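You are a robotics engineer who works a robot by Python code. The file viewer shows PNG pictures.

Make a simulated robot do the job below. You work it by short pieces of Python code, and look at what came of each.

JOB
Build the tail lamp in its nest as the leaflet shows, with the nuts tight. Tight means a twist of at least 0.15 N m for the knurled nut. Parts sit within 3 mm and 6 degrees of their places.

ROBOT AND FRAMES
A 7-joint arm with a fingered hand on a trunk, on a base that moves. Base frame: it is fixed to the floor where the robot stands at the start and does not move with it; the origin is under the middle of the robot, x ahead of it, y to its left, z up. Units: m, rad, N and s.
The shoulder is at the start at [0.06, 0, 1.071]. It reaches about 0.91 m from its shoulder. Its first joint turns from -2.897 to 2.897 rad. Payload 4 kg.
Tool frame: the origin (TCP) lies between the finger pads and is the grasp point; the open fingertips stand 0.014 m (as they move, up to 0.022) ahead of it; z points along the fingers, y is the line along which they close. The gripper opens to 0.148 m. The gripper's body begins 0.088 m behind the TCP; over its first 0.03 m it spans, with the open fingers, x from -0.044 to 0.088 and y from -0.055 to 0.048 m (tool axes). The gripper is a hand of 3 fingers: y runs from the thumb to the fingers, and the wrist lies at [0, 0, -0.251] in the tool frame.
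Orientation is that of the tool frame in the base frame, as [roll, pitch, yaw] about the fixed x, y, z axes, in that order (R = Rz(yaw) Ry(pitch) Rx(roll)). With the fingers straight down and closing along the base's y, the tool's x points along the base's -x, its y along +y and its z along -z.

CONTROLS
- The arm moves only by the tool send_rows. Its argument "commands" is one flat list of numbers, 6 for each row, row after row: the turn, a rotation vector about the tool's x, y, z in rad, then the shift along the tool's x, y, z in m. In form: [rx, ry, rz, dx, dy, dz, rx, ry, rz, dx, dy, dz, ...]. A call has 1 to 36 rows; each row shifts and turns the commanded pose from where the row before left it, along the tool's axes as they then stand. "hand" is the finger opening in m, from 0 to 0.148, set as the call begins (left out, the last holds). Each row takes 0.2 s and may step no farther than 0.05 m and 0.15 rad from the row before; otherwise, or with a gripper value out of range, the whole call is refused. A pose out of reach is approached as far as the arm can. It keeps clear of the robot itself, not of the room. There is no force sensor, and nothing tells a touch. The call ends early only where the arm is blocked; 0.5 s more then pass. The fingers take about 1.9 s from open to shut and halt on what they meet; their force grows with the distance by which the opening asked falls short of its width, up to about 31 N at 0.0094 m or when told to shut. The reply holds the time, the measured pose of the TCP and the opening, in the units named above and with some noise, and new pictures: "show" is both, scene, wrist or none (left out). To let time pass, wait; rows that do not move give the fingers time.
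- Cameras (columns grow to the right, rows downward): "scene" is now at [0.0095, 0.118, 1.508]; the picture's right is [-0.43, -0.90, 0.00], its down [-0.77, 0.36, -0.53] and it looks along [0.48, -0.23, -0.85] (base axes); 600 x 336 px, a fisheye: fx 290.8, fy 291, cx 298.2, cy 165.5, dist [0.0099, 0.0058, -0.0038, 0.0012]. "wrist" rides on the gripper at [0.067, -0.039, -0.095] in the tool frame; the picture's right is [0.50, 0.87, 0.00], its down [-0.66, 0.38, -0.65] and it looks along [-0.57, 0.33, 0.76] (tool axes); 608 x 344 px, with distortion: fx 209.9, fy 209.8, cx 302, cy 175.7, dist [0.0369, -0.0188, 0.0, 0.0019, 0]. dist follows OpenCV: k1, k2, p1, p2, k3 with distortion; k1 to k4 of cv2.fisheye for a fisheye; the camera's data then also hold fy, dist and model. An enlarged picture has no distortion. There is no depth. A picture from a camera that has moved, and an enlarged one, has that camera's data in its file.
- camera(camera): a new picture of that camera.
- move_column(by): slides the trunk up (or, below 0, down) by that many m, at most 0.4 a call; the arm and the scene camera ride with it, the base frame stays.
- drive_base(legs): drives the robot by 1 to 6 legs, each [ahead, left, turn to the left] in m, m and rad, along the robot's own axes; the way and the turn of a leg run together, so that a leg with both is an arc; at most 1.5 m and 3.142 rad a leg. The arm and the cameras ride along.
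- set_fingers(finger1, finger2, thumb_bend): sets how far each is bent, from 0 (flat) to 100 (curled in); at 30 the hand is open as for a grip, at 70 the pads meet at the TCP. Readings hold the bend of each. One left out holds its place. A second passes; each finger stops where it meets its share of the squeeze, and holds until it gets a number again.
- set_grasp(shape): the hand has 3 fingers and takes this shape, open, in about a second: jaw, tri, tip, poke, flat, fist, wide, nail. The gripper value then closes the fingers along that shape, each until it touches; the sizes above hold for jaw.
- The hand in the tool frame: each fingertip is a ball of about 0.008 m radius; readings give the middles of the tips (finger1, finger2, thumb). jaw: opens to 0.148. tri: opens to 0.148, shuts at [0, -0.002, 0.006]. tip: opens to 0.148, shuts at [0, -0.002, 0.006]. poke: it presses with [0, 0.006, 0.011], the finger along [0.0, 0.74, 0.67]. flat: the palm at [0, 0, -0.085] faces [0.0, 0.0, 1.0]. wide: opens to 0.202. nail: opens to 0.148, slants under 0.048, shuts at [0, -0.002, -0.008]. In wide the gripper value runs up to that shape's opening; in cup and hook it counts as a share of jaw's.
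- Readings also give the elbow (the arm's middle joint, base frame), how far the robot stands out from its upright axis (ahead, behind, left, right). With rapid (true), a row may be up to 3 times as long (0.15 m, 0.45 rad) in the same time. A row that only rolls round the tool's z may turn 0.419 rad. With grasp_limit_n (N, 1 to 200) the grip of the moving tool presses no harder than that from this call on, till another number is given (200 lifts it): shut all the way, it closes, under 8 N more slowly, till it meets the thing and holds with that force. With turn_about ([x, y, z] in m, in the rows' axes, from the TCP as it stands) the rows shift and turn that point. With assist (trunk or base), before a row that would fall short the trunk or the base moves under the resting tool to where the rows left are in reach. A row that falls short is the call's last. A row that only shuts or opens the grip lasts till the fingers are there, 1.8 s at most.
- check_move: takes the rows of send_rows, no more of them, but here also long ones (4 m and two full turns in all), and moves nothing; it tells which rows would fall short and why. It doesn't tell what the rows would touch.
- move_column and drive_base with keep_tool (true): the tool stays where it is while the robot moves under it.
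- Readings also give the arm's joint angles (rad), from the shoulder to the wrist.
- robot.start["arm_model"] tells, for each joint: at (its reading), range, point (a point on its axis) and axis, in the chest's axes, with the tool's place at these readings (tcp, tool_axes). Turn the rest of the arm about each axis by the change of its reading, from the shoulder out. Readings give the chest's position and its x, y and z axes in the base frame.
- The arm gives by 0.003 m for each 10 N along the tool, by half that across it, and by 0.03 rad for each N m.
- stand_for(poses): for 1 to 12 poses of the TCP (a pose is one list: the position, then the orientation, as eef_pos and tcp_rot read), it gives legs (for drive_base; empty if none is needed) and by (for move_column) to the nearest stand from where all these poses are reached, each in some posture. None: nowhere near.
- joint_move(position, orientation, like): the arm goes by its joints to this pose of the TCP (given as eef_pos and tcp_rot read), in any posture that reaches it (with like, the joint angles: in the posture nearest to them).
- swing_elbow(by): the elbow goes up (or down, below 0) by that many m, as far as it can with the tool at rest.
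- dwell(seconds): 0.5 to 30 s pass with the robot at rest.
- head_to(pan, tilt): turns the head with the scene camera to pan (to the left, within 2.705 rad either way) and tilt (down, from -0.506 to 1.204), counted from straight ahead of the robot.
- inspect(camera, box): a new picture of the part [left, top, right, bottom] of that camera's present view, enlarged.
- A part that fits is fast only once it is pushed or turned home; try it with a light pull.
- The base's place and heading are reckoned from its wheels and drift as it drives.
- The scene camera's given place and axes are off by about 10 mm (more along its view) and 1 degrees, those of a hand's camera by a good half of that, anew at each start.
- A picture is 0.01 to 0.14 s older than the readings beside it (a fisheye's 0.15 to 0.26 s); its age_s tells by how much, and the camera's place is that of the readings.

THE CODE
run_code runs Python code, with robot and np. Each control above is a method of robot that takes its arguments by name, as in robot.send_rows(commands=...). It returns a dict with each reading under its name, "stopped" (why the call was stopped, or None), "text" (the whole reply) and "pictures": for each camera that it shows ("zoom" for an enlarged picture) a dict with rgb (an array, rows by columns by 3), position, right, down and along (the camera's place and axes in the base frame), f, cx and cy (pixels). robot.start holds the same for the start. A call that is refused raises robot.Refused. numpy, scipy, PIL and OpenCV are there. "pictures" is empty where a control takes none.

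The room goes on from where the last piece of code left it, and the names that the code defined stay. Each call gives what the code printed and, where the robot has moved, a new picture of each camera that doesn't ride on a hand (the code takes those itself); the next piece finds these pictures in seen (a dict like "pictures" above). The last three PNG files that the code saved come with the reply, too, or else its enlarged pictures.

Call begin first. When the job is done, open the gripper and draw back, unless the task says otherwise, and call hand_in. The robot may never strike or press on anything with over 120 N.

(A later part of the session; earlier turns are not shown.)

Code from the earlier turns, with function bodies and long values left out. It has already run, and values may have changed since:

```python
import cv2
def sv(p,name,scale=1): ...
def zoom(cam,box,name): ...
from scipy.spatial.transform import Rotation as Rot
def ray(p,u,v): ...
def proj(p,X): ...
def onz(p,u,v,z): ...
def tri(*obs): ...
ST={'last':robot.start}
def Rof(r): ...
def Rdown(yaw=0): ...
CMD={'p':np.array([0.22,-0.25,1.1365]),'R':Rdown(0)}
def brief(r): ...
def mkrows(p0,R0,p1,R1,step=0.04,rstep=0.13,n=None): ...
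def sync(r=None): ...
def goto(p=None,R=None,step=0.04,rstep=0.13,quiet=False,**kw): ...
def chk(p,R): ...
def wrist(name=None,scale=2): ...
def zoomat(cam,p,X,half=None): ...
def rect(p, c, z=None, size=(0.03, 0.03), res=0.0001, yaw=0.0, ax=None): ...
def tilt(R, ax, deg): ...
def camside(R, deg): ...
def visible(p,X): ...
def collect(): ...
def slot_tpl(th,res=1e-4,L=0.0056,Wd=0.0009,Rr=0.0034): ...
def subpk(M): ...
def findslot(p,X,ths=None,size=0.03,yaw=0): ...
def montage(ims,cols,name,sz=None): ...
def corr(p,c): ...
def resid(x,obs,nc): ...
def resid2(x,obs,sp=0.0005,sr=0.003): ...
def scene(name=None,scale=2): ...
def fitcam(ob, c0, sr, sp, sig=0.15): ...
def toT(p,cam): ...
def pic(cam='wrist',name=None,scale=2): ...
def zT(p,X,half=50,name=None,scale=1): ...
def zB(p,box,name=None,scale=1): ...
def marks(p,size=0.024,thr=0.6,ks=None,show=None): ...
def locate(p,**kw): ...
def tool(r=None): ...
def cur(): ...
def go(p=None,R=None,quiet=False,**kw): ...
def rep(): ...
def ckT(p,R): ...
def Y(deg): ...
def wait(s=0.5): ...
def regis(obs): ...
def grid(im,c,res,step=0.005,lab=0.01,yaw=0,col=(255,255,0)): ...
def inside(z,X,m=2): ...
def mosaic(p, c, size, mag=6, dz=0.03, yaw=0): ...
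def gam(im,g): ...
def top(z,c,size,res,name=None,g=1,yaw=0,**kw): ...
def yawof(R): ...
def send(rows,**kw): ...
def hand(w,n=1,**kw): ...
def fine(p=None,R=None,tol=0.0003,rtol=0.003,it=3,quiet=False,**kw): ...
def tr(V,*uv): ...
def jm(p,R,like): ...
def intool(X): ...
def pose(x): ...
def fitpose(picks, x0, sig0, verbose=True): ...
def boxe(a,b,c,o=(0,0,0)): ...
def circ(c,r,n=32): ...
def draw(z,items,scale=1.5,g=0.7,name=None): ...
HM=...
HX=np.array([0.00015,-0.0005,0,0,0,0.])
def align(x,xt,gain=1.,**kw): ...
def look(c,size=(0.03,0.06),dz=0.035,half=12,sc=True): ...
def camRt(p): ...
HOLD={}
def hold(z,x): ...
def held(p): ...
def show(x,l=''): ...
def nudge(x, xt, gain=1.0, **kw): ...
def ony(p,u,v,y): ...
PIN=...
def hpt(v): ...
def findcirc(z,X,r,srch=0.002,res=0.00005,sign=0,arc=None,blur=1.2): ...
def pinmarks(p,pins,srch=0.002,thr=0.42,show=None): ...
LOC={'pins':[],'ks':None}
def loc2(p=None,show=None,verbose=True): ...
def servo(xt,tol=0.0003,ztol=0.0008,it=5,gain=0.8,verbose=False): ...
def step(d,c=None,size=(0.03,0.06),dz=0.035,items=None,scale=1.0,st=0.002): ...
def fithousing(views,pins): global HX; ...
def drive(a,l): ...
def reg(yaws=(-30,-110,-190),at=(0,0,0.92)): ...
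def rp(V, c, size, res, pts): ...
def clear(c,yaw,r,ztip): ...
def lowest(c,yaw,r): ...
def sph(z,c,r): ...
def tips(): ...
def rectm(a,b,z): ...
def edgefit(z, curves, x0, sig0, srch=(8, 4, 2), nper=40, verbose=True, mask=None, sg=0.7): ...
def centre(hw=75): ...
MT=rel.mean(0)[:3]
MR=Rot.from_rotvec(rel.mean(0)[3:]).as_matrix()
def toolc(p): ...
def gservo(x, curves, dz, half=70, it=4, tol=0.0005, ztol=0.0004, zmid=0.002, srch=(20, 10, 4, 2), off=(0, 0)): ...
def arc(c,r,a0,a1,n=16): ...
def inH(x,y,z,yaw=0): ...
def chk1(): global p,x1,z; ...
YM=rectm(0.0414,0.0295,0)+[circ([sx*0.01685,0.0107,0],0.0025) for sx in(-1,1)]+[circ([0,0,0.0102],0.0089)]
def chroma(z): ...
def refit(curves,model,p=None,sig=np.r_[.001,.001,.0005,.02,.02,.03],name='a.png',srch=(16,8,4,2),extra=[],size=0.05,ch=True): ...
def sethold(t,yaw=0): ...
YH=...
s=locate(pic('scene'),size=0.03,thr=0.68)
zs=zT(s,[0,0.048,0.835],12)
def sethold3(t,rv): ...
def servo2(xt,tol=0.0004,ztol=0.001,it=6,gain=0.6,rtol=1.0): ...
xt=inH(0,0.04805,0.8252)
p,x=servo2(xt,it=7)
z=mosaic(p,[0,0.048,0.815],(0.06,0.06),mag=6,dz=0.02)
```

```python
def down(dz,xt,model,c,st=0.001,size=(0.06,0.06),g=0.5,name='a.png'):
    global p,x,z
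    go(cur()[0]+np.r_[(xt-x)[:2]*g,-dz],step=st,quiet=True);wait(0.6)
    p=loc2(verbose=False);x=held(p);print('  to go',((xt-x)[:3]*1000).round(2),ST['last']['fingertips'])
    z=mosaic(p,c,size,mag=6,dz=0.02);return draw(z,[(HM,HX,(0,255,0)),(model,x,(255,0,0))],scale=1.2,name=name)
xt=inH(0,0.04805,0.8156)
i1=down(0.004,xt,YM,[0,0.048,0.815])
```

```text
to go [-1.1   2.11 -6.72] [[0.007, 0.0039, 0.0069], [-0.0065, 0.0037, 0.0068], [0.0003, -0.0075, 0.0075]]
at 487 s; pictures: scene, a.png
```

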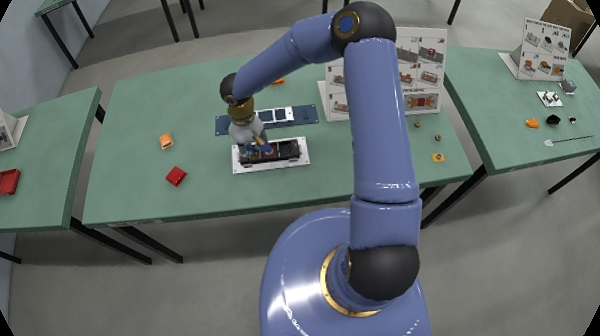

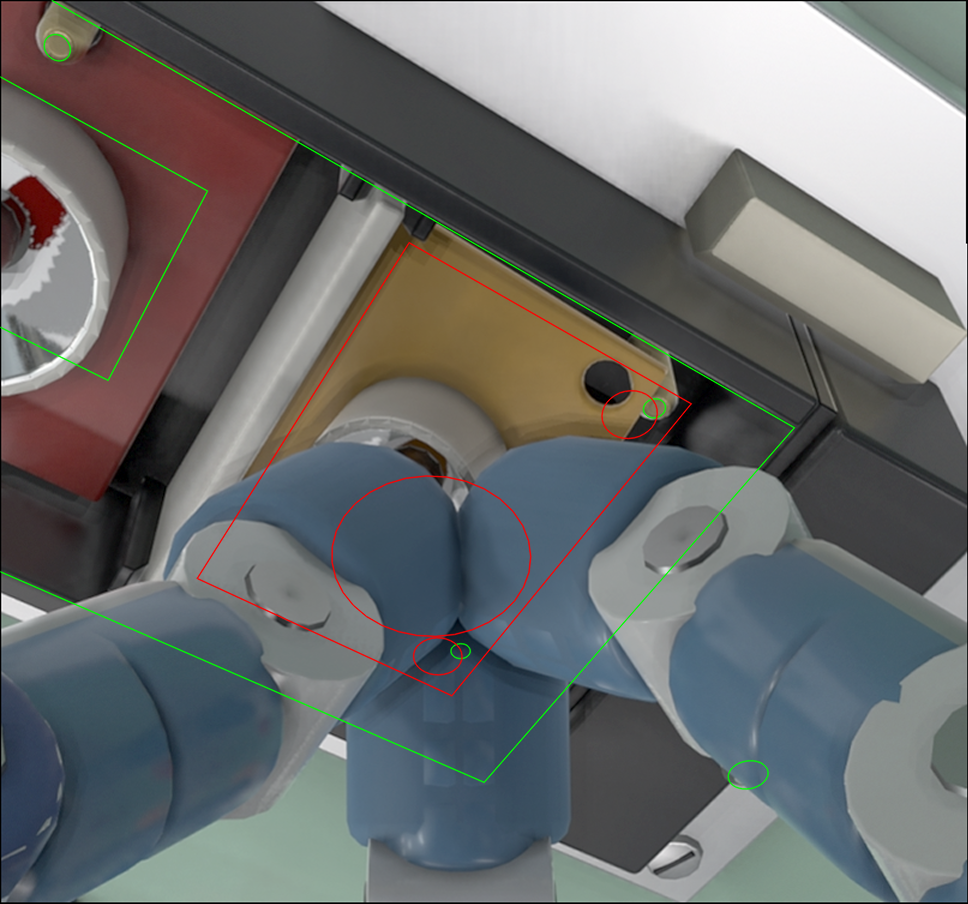

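```python
go(cur()[0]+[0,0,0.025],step=0.006);hand(0.148)
V=[]
for yy in(-20,-120,-200):
    go([0,0.045,0.875],Y(yy));wait();p=locate(pic(),thr=0.68);V.append(mosaic(p,[0,0.047,0.812],(0.055,0.06),mag=6,dz=0.022))
    if yy==-20: PP=[]
    PP.append(p)
fithousing(PP,['Ln','Lf','Rn','Rf','SR','SL','Mn','Mf']);HX[2]=0
for i,m in enumerate(V): draw(m,[(HM,HX,(0,255,0))],scale=1.5,name='h%d.png'%i)
```

```text
t 488.1 T [0.0001 0.0508 0.8687] err [ 1.1 -1.5  0.4] rot [-1. -4. -0.] w 0.0001 bend [70.0, 70.0, 70.0] j7 -0.438
t 490.3 T [0.0023 0.0438 0.8756] err [ 2.3 -1.2  0.6] rot [ 0.  2. -4.] w 0.1476 bend [30.0, 30.0, 30.0] j7 -0.127
wrist marks ['nBL', 'nFL', 'nFR', 'sFL', 'sBL', 'sFR'] corr [-1.3 -0.3 -0.3 -0.4  1.1 -0.5] res 0.14
t 493.9 T [0.0015 0.044  0.8742] err [ 1.5 -1.  -0.8] rot [ 5.  4. -7.] w 0.1476 bend [30.0, 30.0, 30.0] j7 1.309
wrist marks ['nBL', 'nBR', 'nFR', 'sFR', 'sBR'] corr [-0.8 -0.1  0.7  0.3 -0.1  1.7] res 0.13
t 496.9 T [0.0015 0.0435 0.8746] err [ 1.5 -1.5 -0.4] rot [ 6. -2. -2.] w 0.1476 bend [30.0, 30.0, 30.0] j7 2.421
wrist marks ['nBR', 'nFL'] corr [ 1.3  0.1  1.8  0.1 -0.4 -0.2] res 0.02
housing (8 marks) [ 0.18 -0.13  0.11] [ 0.   -0.   -0.07]
at 497 s; pictures: scene, h0.png, h1.png, h2.png
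```

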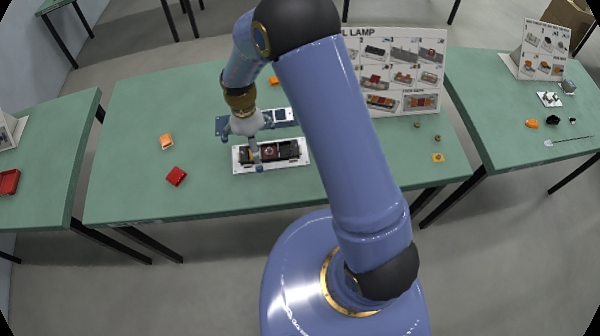

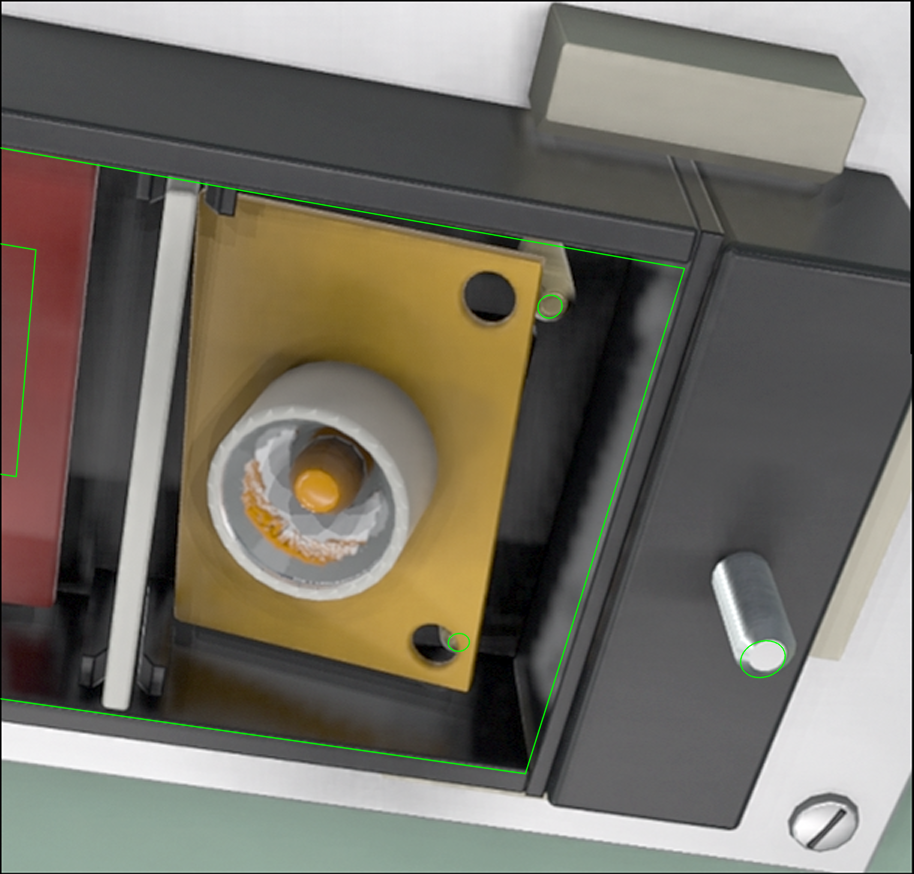

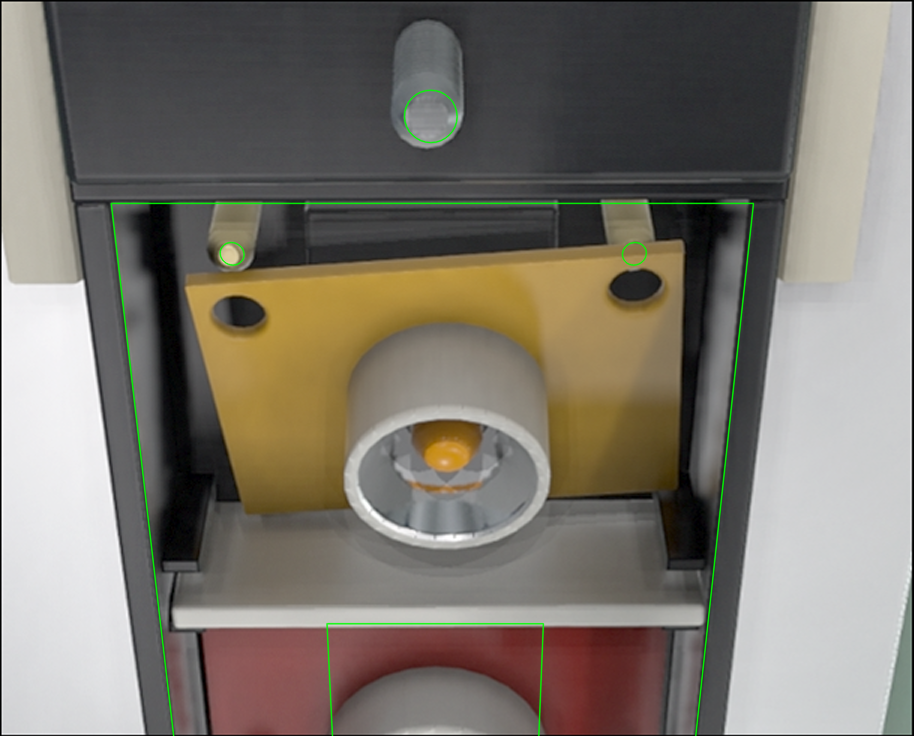

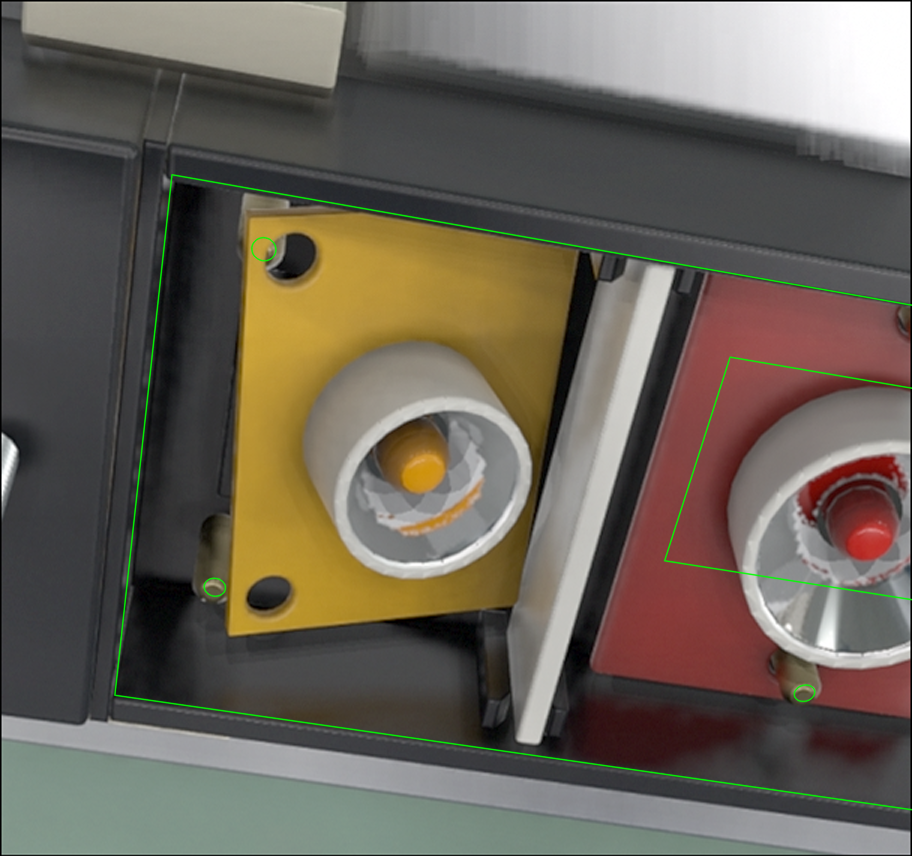

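```python
k=1.5;A=lambda *a:np.array(a)/k
xb=fitpose([(V[0],[-.01685,.0107,0],A(489,299),1),(V[0],[.01685,.0107,0],A(436,646),1),(V[0],[0,0,.0102],A(311,503),1.5),(V[1],[-.01685,.0107,0],A(239,315),1),(V[1],[.01685,.0107,0],A(636,289),1),(V[1],[0,0,.0102],A(447,477),1.5),
(V[2],[-.01685,.0107,0],A(269,597),1),(V[2],[.01685,.0107,0],A(290,260),1),(V[2],[0,0,.0102],A(433,487),1.5)],np.r_[0,.044,.818,.3,0,0],np.r_[.01,.01,.01,.5,.5,.5])
R_,t_=pose(xb)
for n,q in dict(holeN=[-.01685,.0107,0],holeF=[.01685,.0107,0],cup=[0,0,.0102],innerN=[-.0207,-.01475,-.0016],innerF=[.0207,-.01475,-.0016],cupIn=[0,-.0089,.0102],cupOut=[0,.0089,.0102]).items(): print(n,((R_@q+t_)*1000).round(1))
print(hpt(PIN['Ln']),hpt(PIN['Lf']))
montage([draw(m,[(YM,xb,(255,0,0))],scale=1) for m in V],3,'a.png')
```

```text
pos [  1.34  44.82 818.59] rot deg [20.03 -0.73  5.08] sd [0.07 0.09 0.16] [0.95 0.37 0.21] res [-0.7  1.5 -0.9  0.7 -1.5  0.7 -0.6 -0.7 -1.7 -1.2 -0.5 -0.6  0.1 -0.7  0.2  0.5 -0.4  0.4]
holeN [-16.4  53.4 821.8]
holeF [ 17.2  56.3 822.7]
cup [  1.4  41.3 828.2]
innerN [-18.   29.8 811.5]
innerF [ 23.3  33.3 812.6]
cupIn [  2.2  33.  825.1]
cupOut [  0.6  49.7 831.2]
[-0.0166  0.0586  0.8212] [0.0172 0.0586 0.8212]
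at 497 s; pictures: a.png
```

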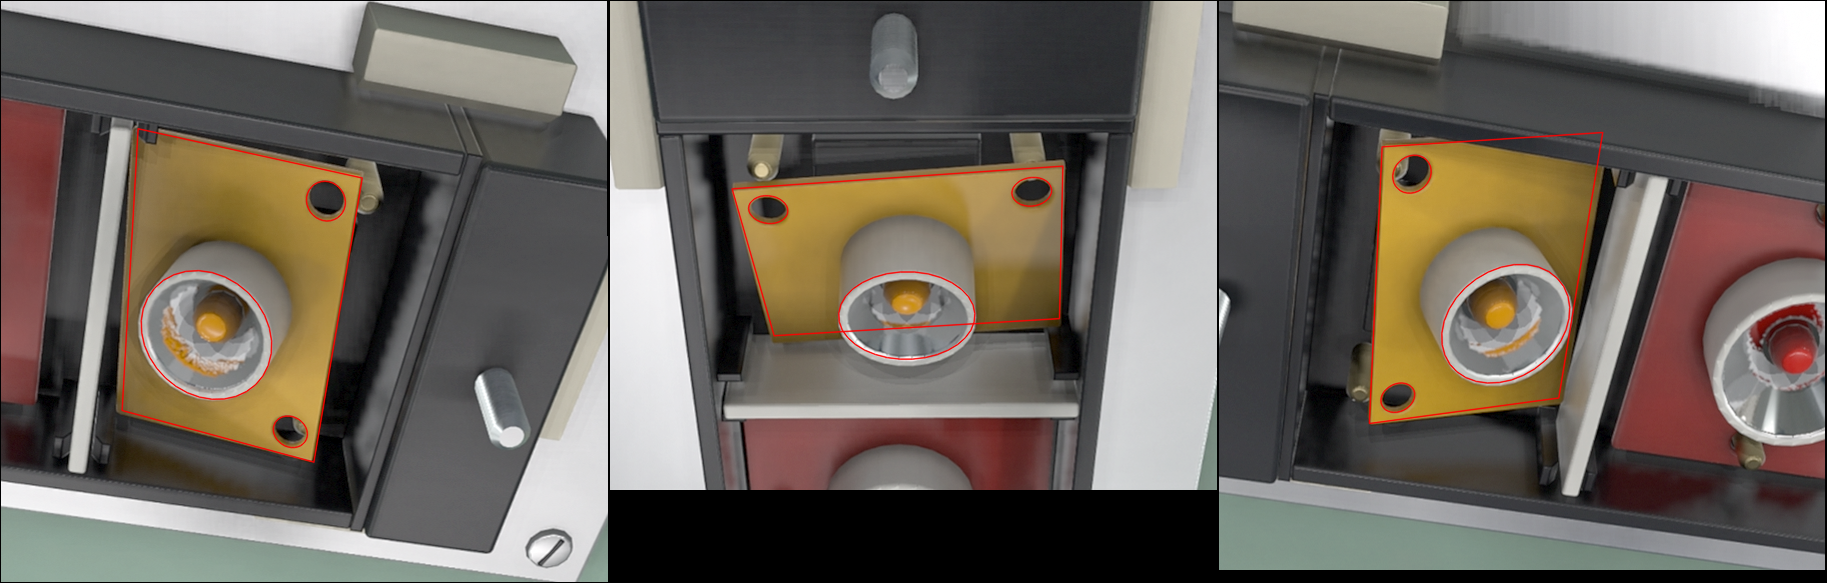

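```python
go([0,0.045,0.875],Y(-100));go([0,0.04,0.865],Y(0))
r=robot.set_grasp(shape='poke');ST['last']=r;r=wait();print(r['fingertips'],r['bend'],r['trunk travel left (down, up)'])
LOC.update(pins=['Rn','Rf','Mn','Mf','SR','SL'],ks=['nBL','nBR','nFL','nFR'])
def col(by):
    r=robot.move_column(by=float(by));ST['last']=r;CMD['p']=CMD['p']+[0,0,by];r=wait(0.5);return r
p=loc2();print(toolc(p)[0]*1000)
for by in(-0.003,-0.002,-0.001,-0.004,0.01):
    r=col(by);p=loc2(verbose=False);print(by,toolc(p)[0]*1000,r['trunk travel left (down, up)'],r['chest position'])
sv(p,'w.png',2);zT(pic('scene'),[0,0.045,0.84],15,'b.png',1.3);
```

```text
t 500.5 T [0.0019 0.043  0.8744] err [ 1.9 -2.  -0.6] rot [-1. -0.  0.] w 0.1476 bend [30.0, 30.0, 30.0] j7 1.044
t 503.8 T [-0.0004  0.0383  0.8654] err [-0.4 -1.7  0.4] rot [-3. -2. -1.] w 0.1476 bend [30.0, 30.0, 30.0] j7 -0.415
[[0.0155, 0.01, -0.0334], [-0.0168, 0.0099, -0.0321], [0.0007, -0.0008, 0.0061]] [78.0, 78.0, 90.0] [-0.566, 0.024]
  marks ['nBR', 'nFL', 'Rn', 'Rf', 'Mn', 'Mf', 'SR'] corr [-2.  -0.5  1.5 -0.4  0.1  0.3] res [1.35 0.1  0.19 0.49 0.16 0.29 0.11]
[ -0.0181  37.6799 866.6463]
-0.003 [  0.0468  37.8023 863.3008] [-0.563, 0.027] [0.0061, -0.1777, 1.1268]
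-0.002 [  0.1223  37.8171 861.3072] [-0.561, 0.029] [0.0061, -0.1777, 1.1268]
-0.001 [  0.2583  37.796  860.1246] [-0.56, 0.03] [0.0061, -0.1777, 1.1268]
-0.004 [  0.4253  37.447  856.1989] [-0.556, 0.034] [0.0069, -0.1777, 1.1204]
0.01 [  0.5201  37.7273 866.222 ] [-0.566, 0.024] [0.0068, -0.1773, 1.13]
at 512 s; pictures: scene, w.png, b.png
```

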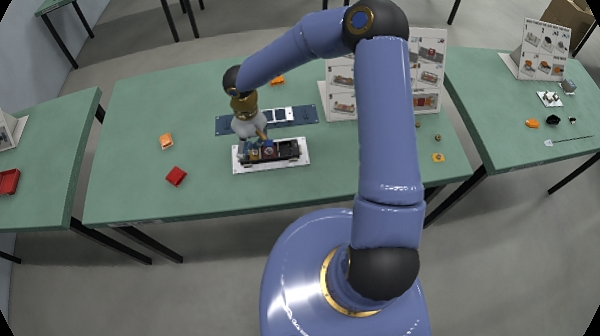

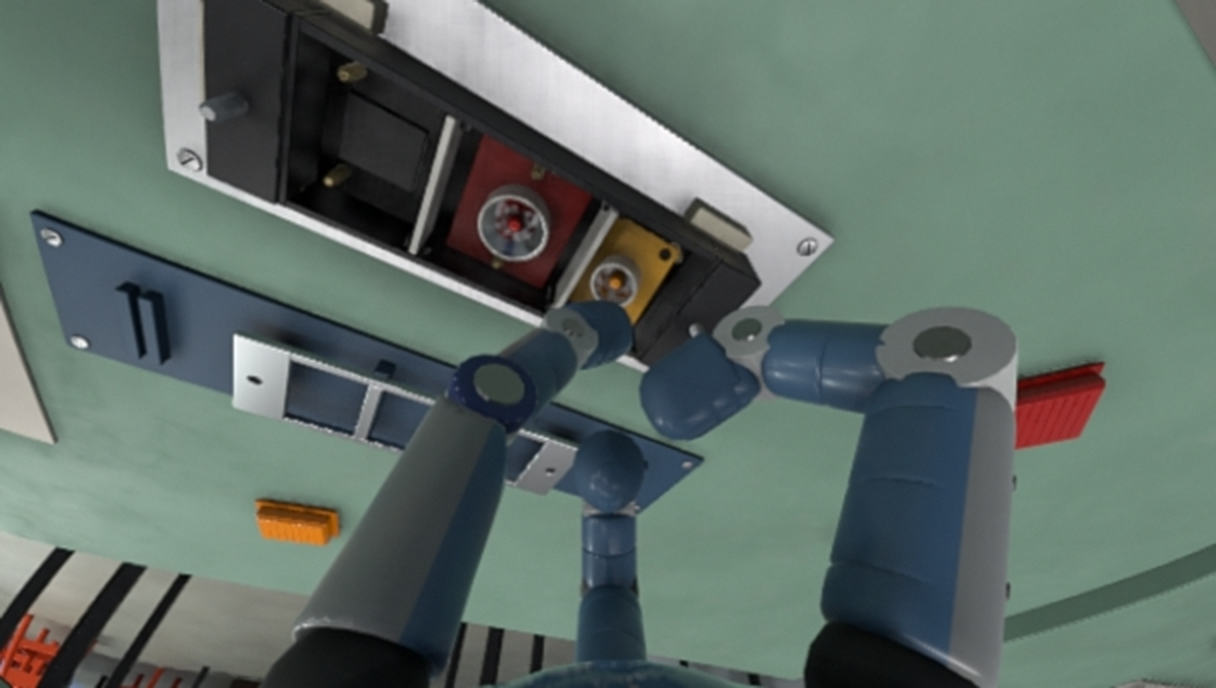

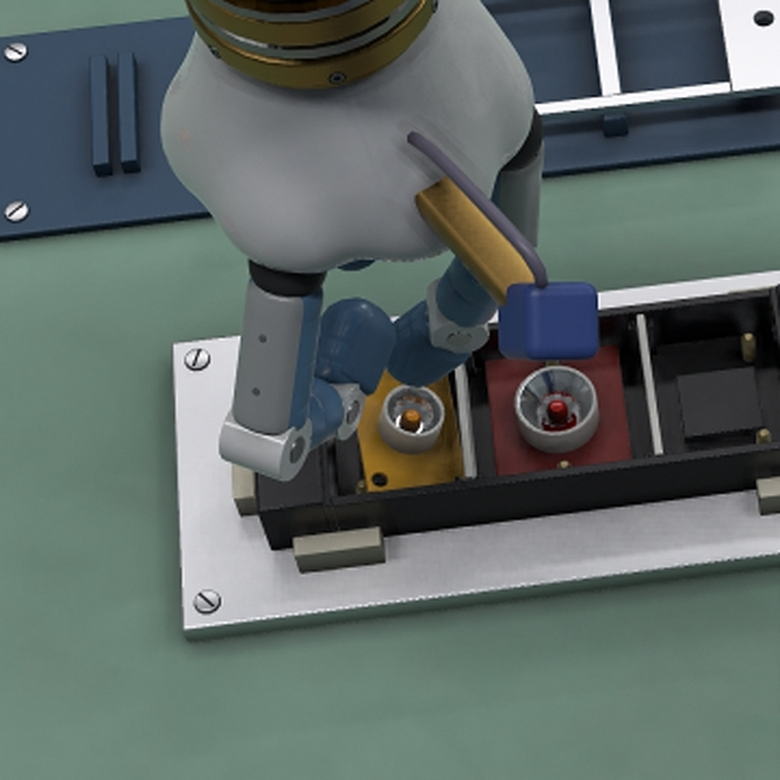

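```python
def tservo(pt,tol=0.0006,it=5,ztol=0.002):
    for i in range(it+1):
        p=loc2(verbose=False);d=np.array(pt)-toolc(p)[0];print('  to go',(d*1000).round(2))
        if (np.hypot(*d[:2])<tol and abs(d[2])<ztol) or i==it: break
        go(cur()[0]+d*np.where(abs(d)>0.002,0.95,0.6),quiet=True,step=0.004);wait(0.6)
    return p
LOC.update(pins=['Rn','Rf','Mn','Mf','SR'],ks=['nFL'])
p=tservo([0.0014+0.0007,0.0405,0.848])
def peek(model=YM,x=None,c=[0,0.047,0.815],scale=0.8):
    p=loc2(verbose=False);z=mosaic(p,c,(0.055,0.055),mag=6,dz=0.02);print('tcp',(toolc(p)[0]*1000).round(1),ST['last']['fingertips'][2])
    return draw(z,[(HM,HX,(0,255,0))]+([(model,x,(255,0,0))] if x is not None else []),scale=scale)
z0=toolc(p)[0][2];ims=[]
col(0.8425-z0);ims.append(peek(x=xb))
col(-0.0015);ims.append(peek(x=xb))
col(-0.0015);ims.append(peek(x=xb))
montage(ims,3,'a.png')
```

```text
to go [  1.36   2.88 -18.23]
  to go [ 0.69  0.94 -2.26]
  to go [ 0.2  -0.37  0.6 ]
tcp [  1.9  39.8 844.9] [-0.0006, 0.0, 0.0051]
tcp [  1.9  40.  845. ] [-0.0006, 0.0, 0.0051]
tcp [  1.9  39.8 844.9] [0.0001, 0.0005, 0.005]
at 519 s; pictures: scene, a.png
```

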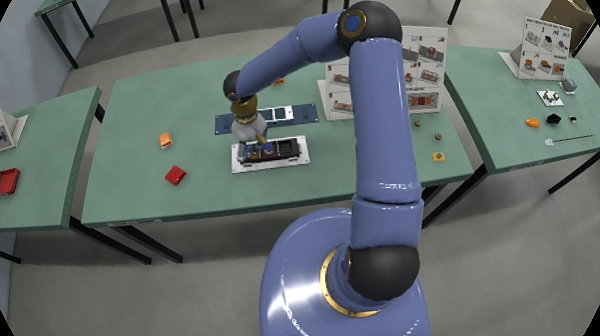

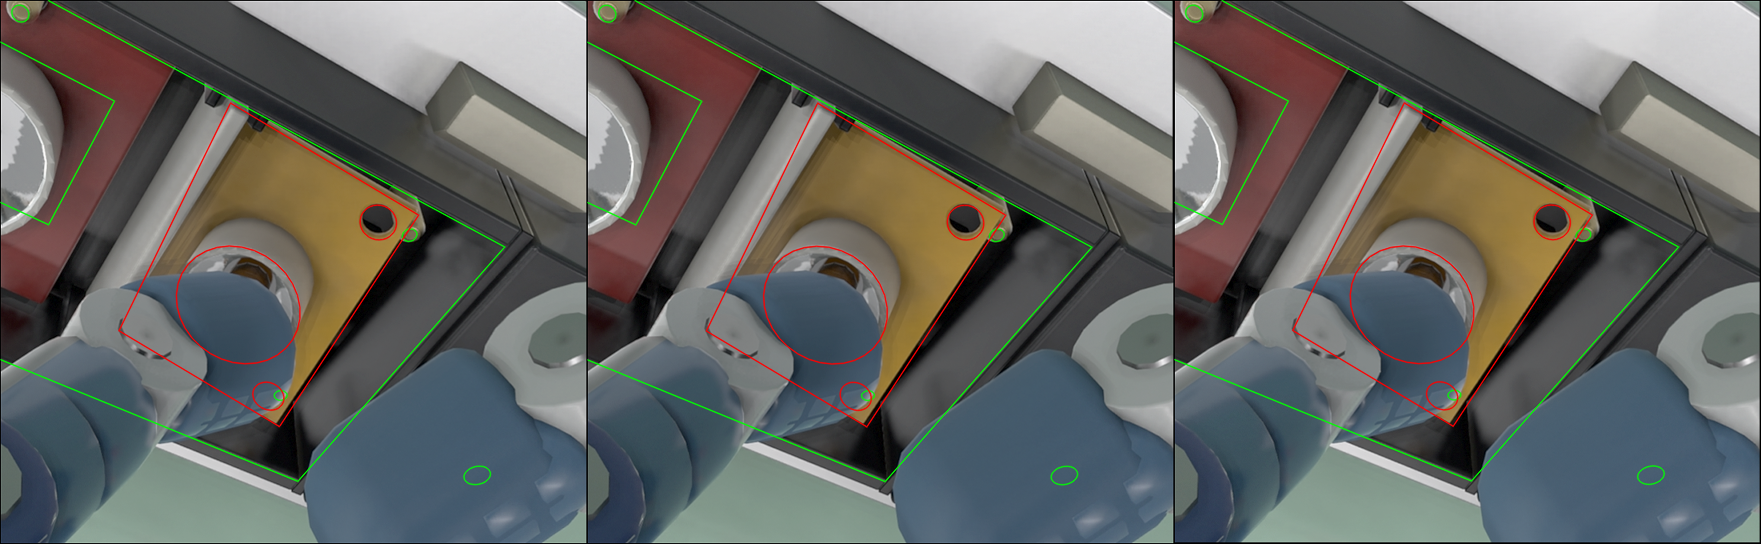

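```python
print(ST['last']['text']);rep()
col(0.004);rep()
p=loc2();print(toolc(p)[0]*1000);sv(p,'w.png',2)
s=locate(pic('scene'),size=0.03,thr=0.68);zs=zT(s,[0,0.04,0.84],12);draw(zs,[(HM,HX,(0,255,0)),([sph(zs,t,0.008) for t in tips()],np.zeros(6),(255,0,0))],name='b.png');
```

```text
t: 518.9
eef_pos: [0.5092, -0.0919, 0.8447]
tcp_rot: [-3.141, 0.003, 2.922]
gripper_width: 0.0
shape: poke
bend: [78.0, 78.0, 91.0]
fingertips: [[0.0155, 0.01, -0.0334], [-0.0168, 0.0099, -0.0321], [0.0001, 0.0005, 0.005]]
joint angles: [0.178, 0.946, 0.826, 1.847, -0.97, 0.81, -0.394]
elbow: [0.3396, -0.274, 1.3029]
trunk travel left (down, up): [-0.558, 0.032]
robot x, y, heading: [0.0043, -0.1791, -0.215]
stands out: [0.546, 0.344, 0.328, 0.299]
chest position: [0.005, -0.1778, 1.1252]
chest axes: [[0.9768, -0.2144, 0.0007], [0.2144, 0.9768, 0.0003], [-0.0008, -0.0002, 1.0]]
head pan, tilt: [-0.148, 1.052]
t 518.9 T [0.0021 0.0405 0.8447] err [ 0.8 -2.8  7.1] rot [-1. -3. -4.] w 0.0 bend [78.0, 78.0, 91.0] j7 -0.394
t 520.3 T [0.0011 0.0394 0.8436] err [-0.2 -3.9  2. ] rot [-4. -3. -6.] w 0.0 bend [78.0, 78.0, 86.0] j7 -0.394
  marks ['nFL', 'Rn', 'Rf', 'Mn', 'Mf', 'SR'] corr [ 4.  -0.4  4.2 -1.1  1.1 -0.6] res [0.15 0.12 0.33 0.07 0.2  0.16]
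[  2.0831  39.2036 844.9329]
scene marks ['nBL', 'nBR', 'nFL', 'nFR', 'sFL', 'sBL', 'sFR', 'sBR'] corr [ 0.1  1.2  1.4 -2.3 -0.5 -0.2] res 0.28
at 520 s; pictures: scene, w.png, b.png
```

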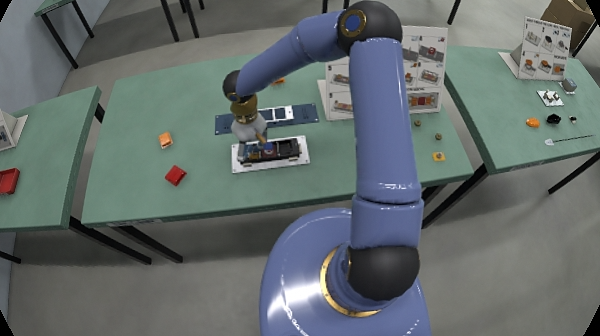

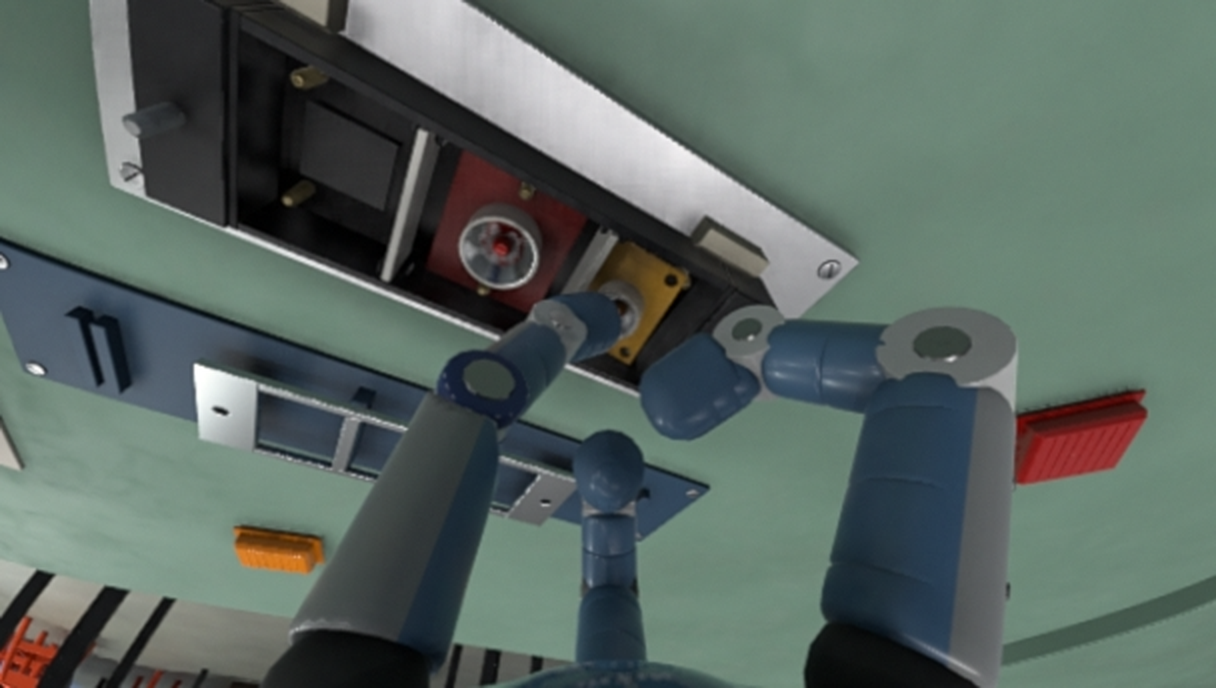

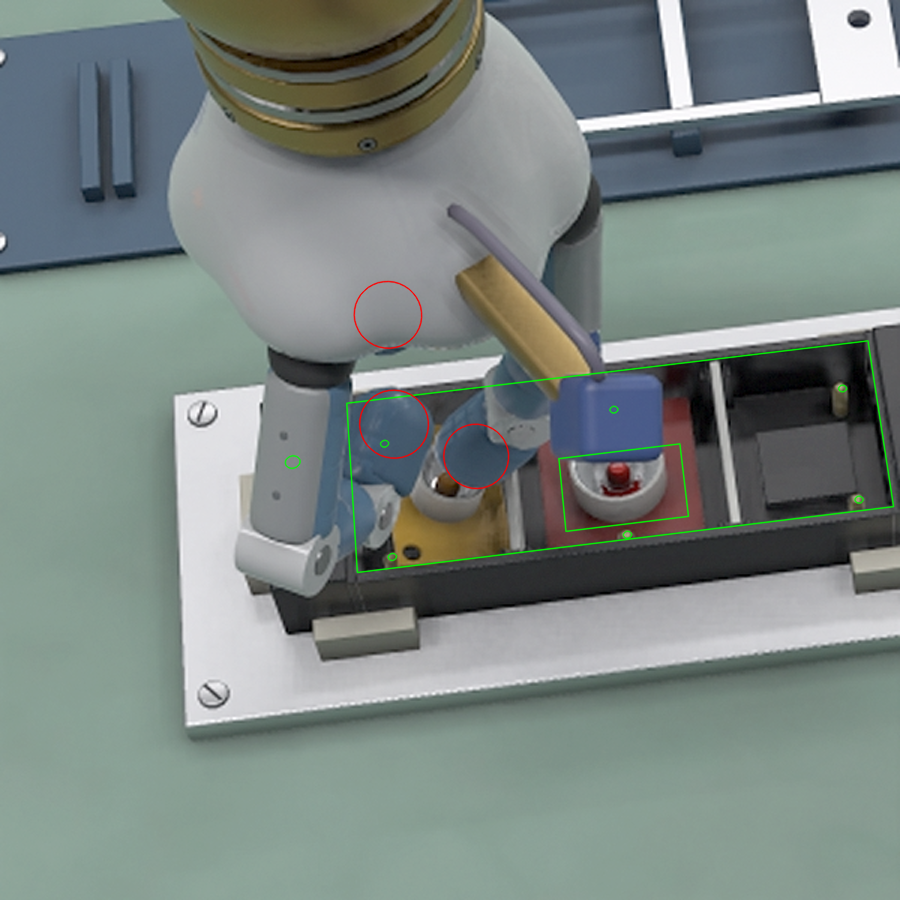

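```python
print(ST['last']['fingertips'])
col(0.004);go(cur()[0]+[0,0,0.02],step=0.007);go([0,0.041,0.865],Y(-90));wait();print(ST['last']['fingertips'],ST['last']['trunk travel left (down, up)'])
LOC.update(pins=['Ln','Rn','Rf','Mn','Mf','SR','SL'],ks=['nBL','nBR','nFL','nFR'])
p=loc2(show='c.png');z=mosaic(p,[0,0.047,0.815],(0.055,0.055),mag=6,dz=0.02)
draw(z,[(HM,HX,(0,255,0)),(YM,xb,(255,0,0)),([sph(z,tips()[2],0.008)],np.zeros(6),(0,255,255))],scale=1.4,name='a.png');
```

```text
[[0.0155, 0.01, -0.0334], [-0.0168, 0.0099, -0.0321], [0.0, -0.0048, 0.0087]]
t 522.5 T [0.0038 0.0415 0.8667] err [ 2.6 -1.8  1.1] rot [-2. -3. -6.] w 0.0 bend [78.0, 78.0, 88.0] j7 -0.419
t 525.6 T [0.0005 0.039  0.8658] err [ 0.5 -2.   0.8] rot [ 1.  1. -4.] w 0.0 bend [78.0, 78.0, 88.0] j7 0.899
[[0.0155, 0.01, -0.0334], [-0.0168, 0.0099, -0.0321], [0.0004, -0.0007, 0.0054]] [-0.566, 0.024]
  marks ['nBL', 'nBR', 'nFR', 'Ln', 'Rf', 'Mn'] corr [-0.4  2.1  4.5  1.3  1.  -0.7] res [0.19 0.12 0.78 0.12 0.49 0.17]
at 526 s; pictures: scene, c.png, a.png
```

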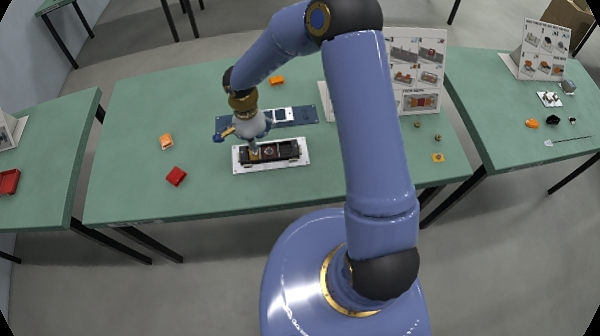

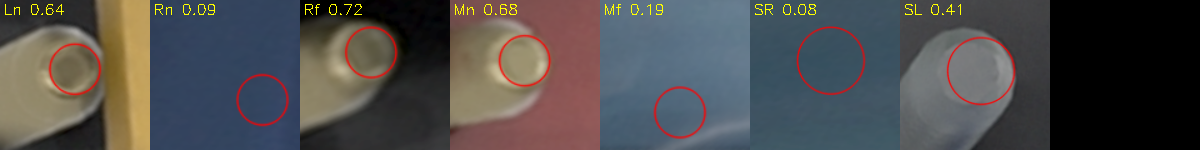

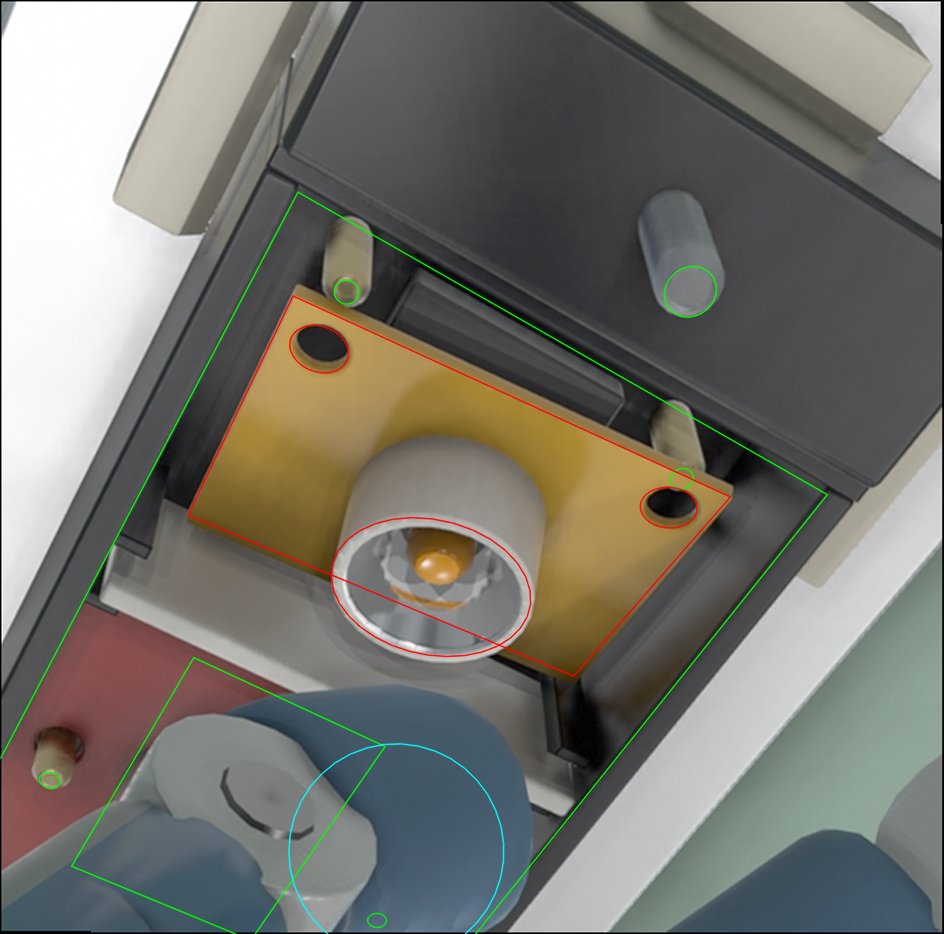

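```python
go([0,0.06,0.885],Y(-45));r=robot.set_grasp(shape='jaw');ST['last']=r;hand(0.148)
go([0.0014,0.0415+0.082,0.86],Y(0));wait();print(ST['last']['fingertips'])
LOC.update(pins=['Ln','Lf','Rn','Rf','Mn','Mf','SR','SL'],ks=['nBL','nBR','nFL','nFR','sFL','sBL'])
p=loc2(show='c.png')
p=tservo([0.0014,0.0415+0.082,0.851],it=4)
z=mosaic(p,[0,0.047,0.815],(0.055,0.055),mag=6,dz=0.03)
draw(z,[(HM,HX,(0,255,0)),(YM,xb,(255,0,0)),([sph(z,tips()[2],0.008)],np.zeros(6),(0,255,255))],scale=1.4,name='a.png');
zT(pic('scene'),[0,0.045,0.835],12,'b.png',1.3);
```

```text
t 528.0 T [0.0014 0.0573 0.8861] err [ 1.4 -2.7  1.1] rot [-0. -4.  2.] w 0.0 bend [78.0, 78.0, 88.0] j7 0.255
t 531.2 T [0.0012 0.1219 0.8625] err [-0.2 -1.6  2.5] rot [1. 5. 0.] w 0.1478 bend [30.0, 30.0, 30.0] j7 -0.349
[[0.0709, 0.0414, 0.0058], [-0.0713, 0.0411, 0.0059], [-0.0001, -0.0817, 0.0067]]
  marks ['nBL', 'nFL', 'sFL', 'sBL', 'Ln', 'Lf', 'Rf', 'Mn', 'Mf', 'SL'] corr [-0.7  1.7  3.4 -1.2  0.4 -1.1] res [0.28 0.31 0.05 0.18 0.16 2.15 0.16 0.23 0.54 0.37]
  to go [  0.05   2.31 -13.49]
  to go [-0.22  1.18 -0.59]
  to go [0.39 0.11 0.95]
at 535 s; pictures: scene, c.png, a.png, b.png
```

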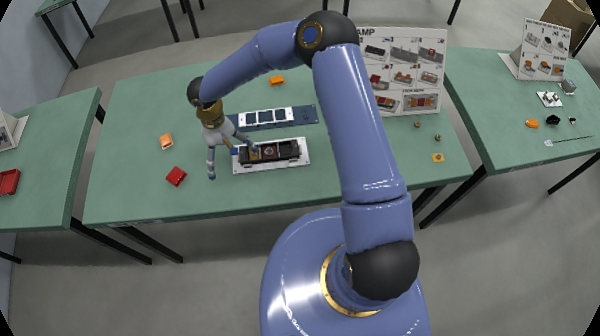

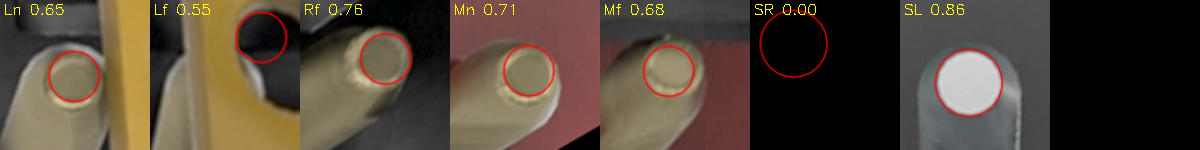

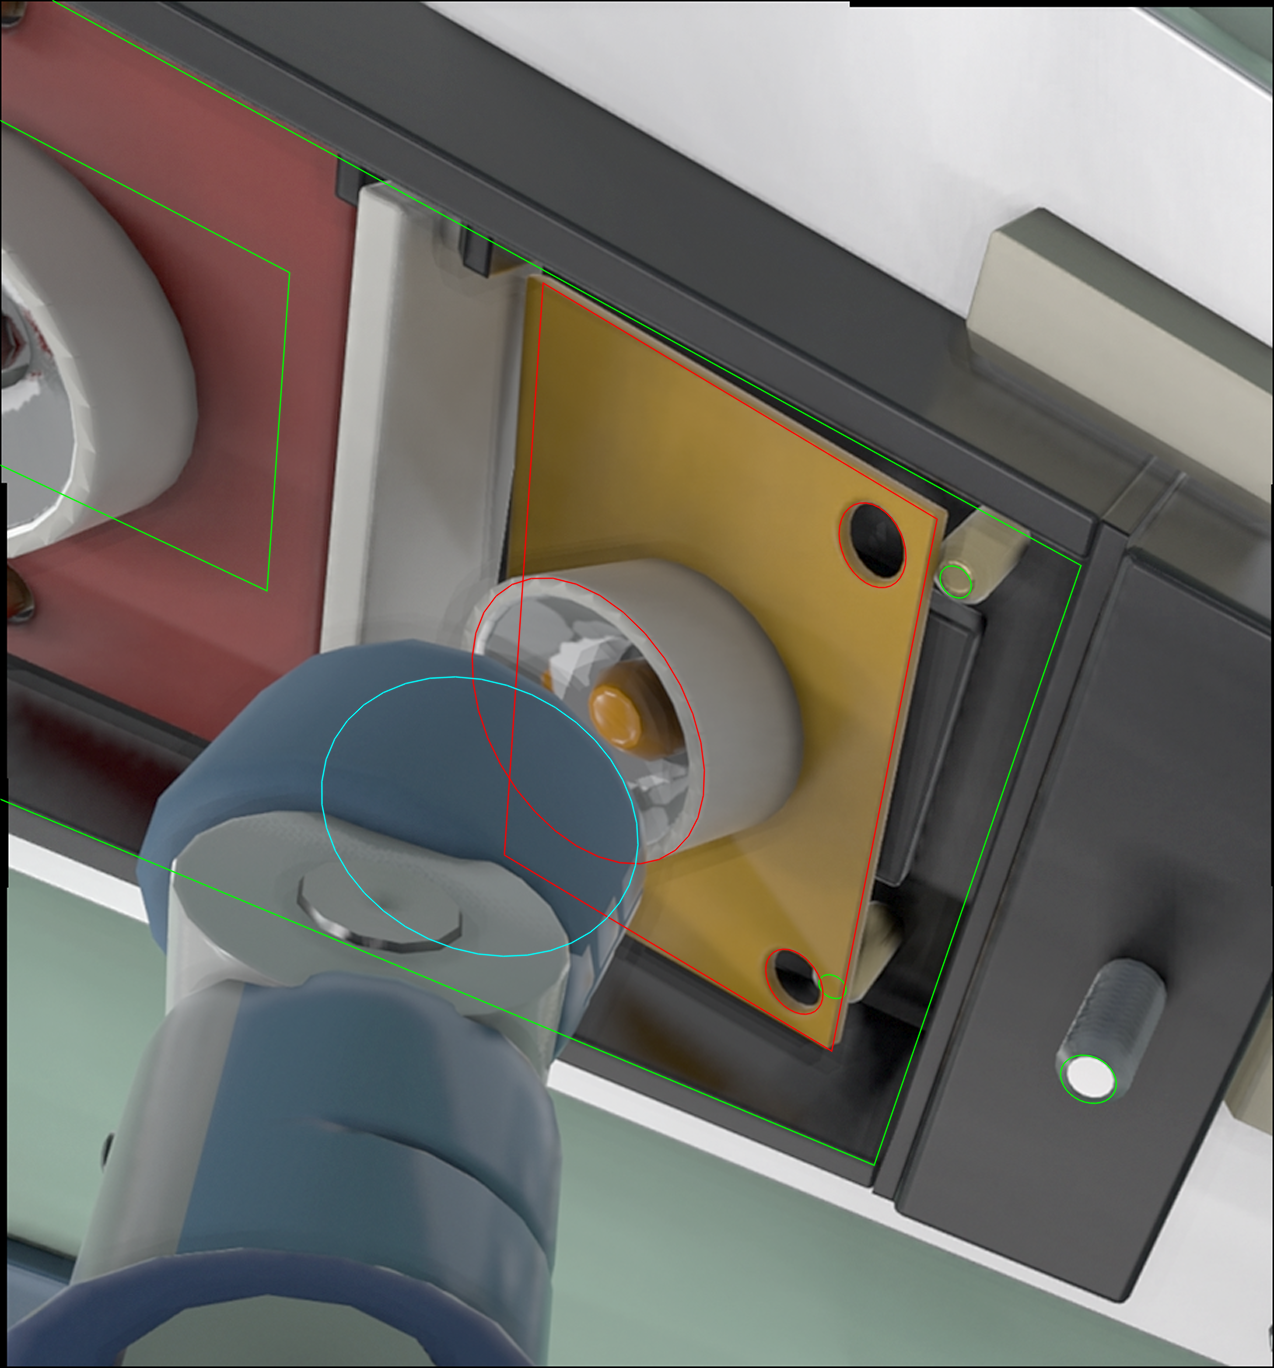

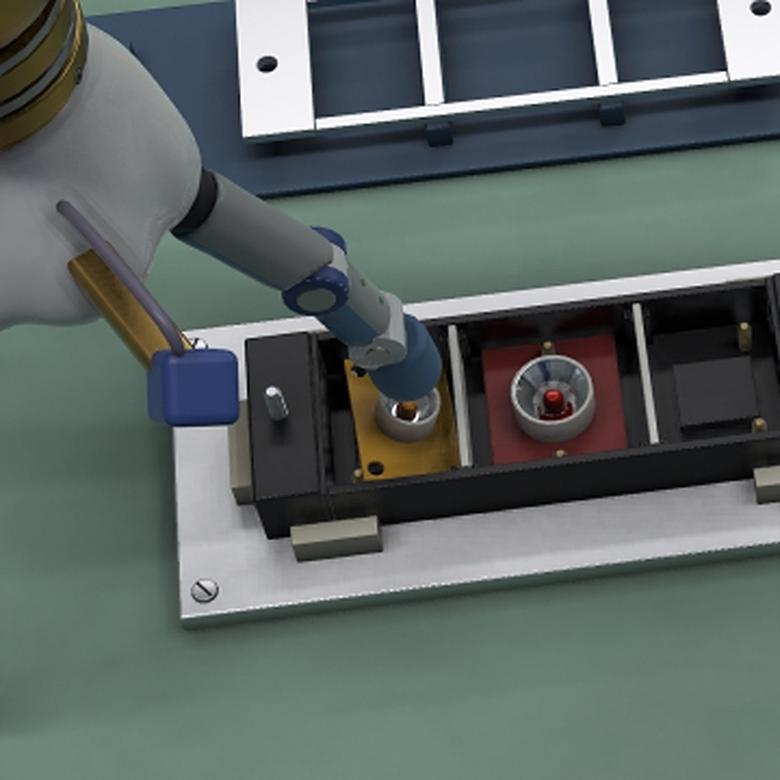

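```python
LOC.update(pins=['Ln','Mn','Mf','SL'],ks=['nBL','nFL','sFL','sBL'])
zc=toolc(p)[0][2];ims=[]
for by in [-0.004,-0.0012,-0.0012,-0.0012,-0.0012,-0.001,-0.001]:
    col(by);zc+=by;p=loc2(verbose=False);zm=toolc(p)[0];print('expected %.1f'%(zc*1000),(zm*1000).round(1),ST['last']['fingertips'][2])
    ims.append(zB(p,[110,40,290,142])['rgb'])
    if zm[2]-zc>0.0007: break
montage(ims,3,'a.png')
```

```text
expected 846.1 [  1.1 123.5 845.9] [-0.0001, -0.0817, 0.0067]
expected 844.9 [  1.1 123.6 844.7] [-0.0001, -0.0817, 0.0067]
expected 843.7 [  1.2 123.6 843.7] [-0.0001, -0.0817, 0.0067]
expected 842.5 [  1.3 123.5 843. ] [-0.0001, -0.0817, 0.0067]
expected 841.3 [  1.3 123.5 842.6] [-0.0001, -0.0817, 0.0067]
at 540 s; pictures: scene, a.png
```

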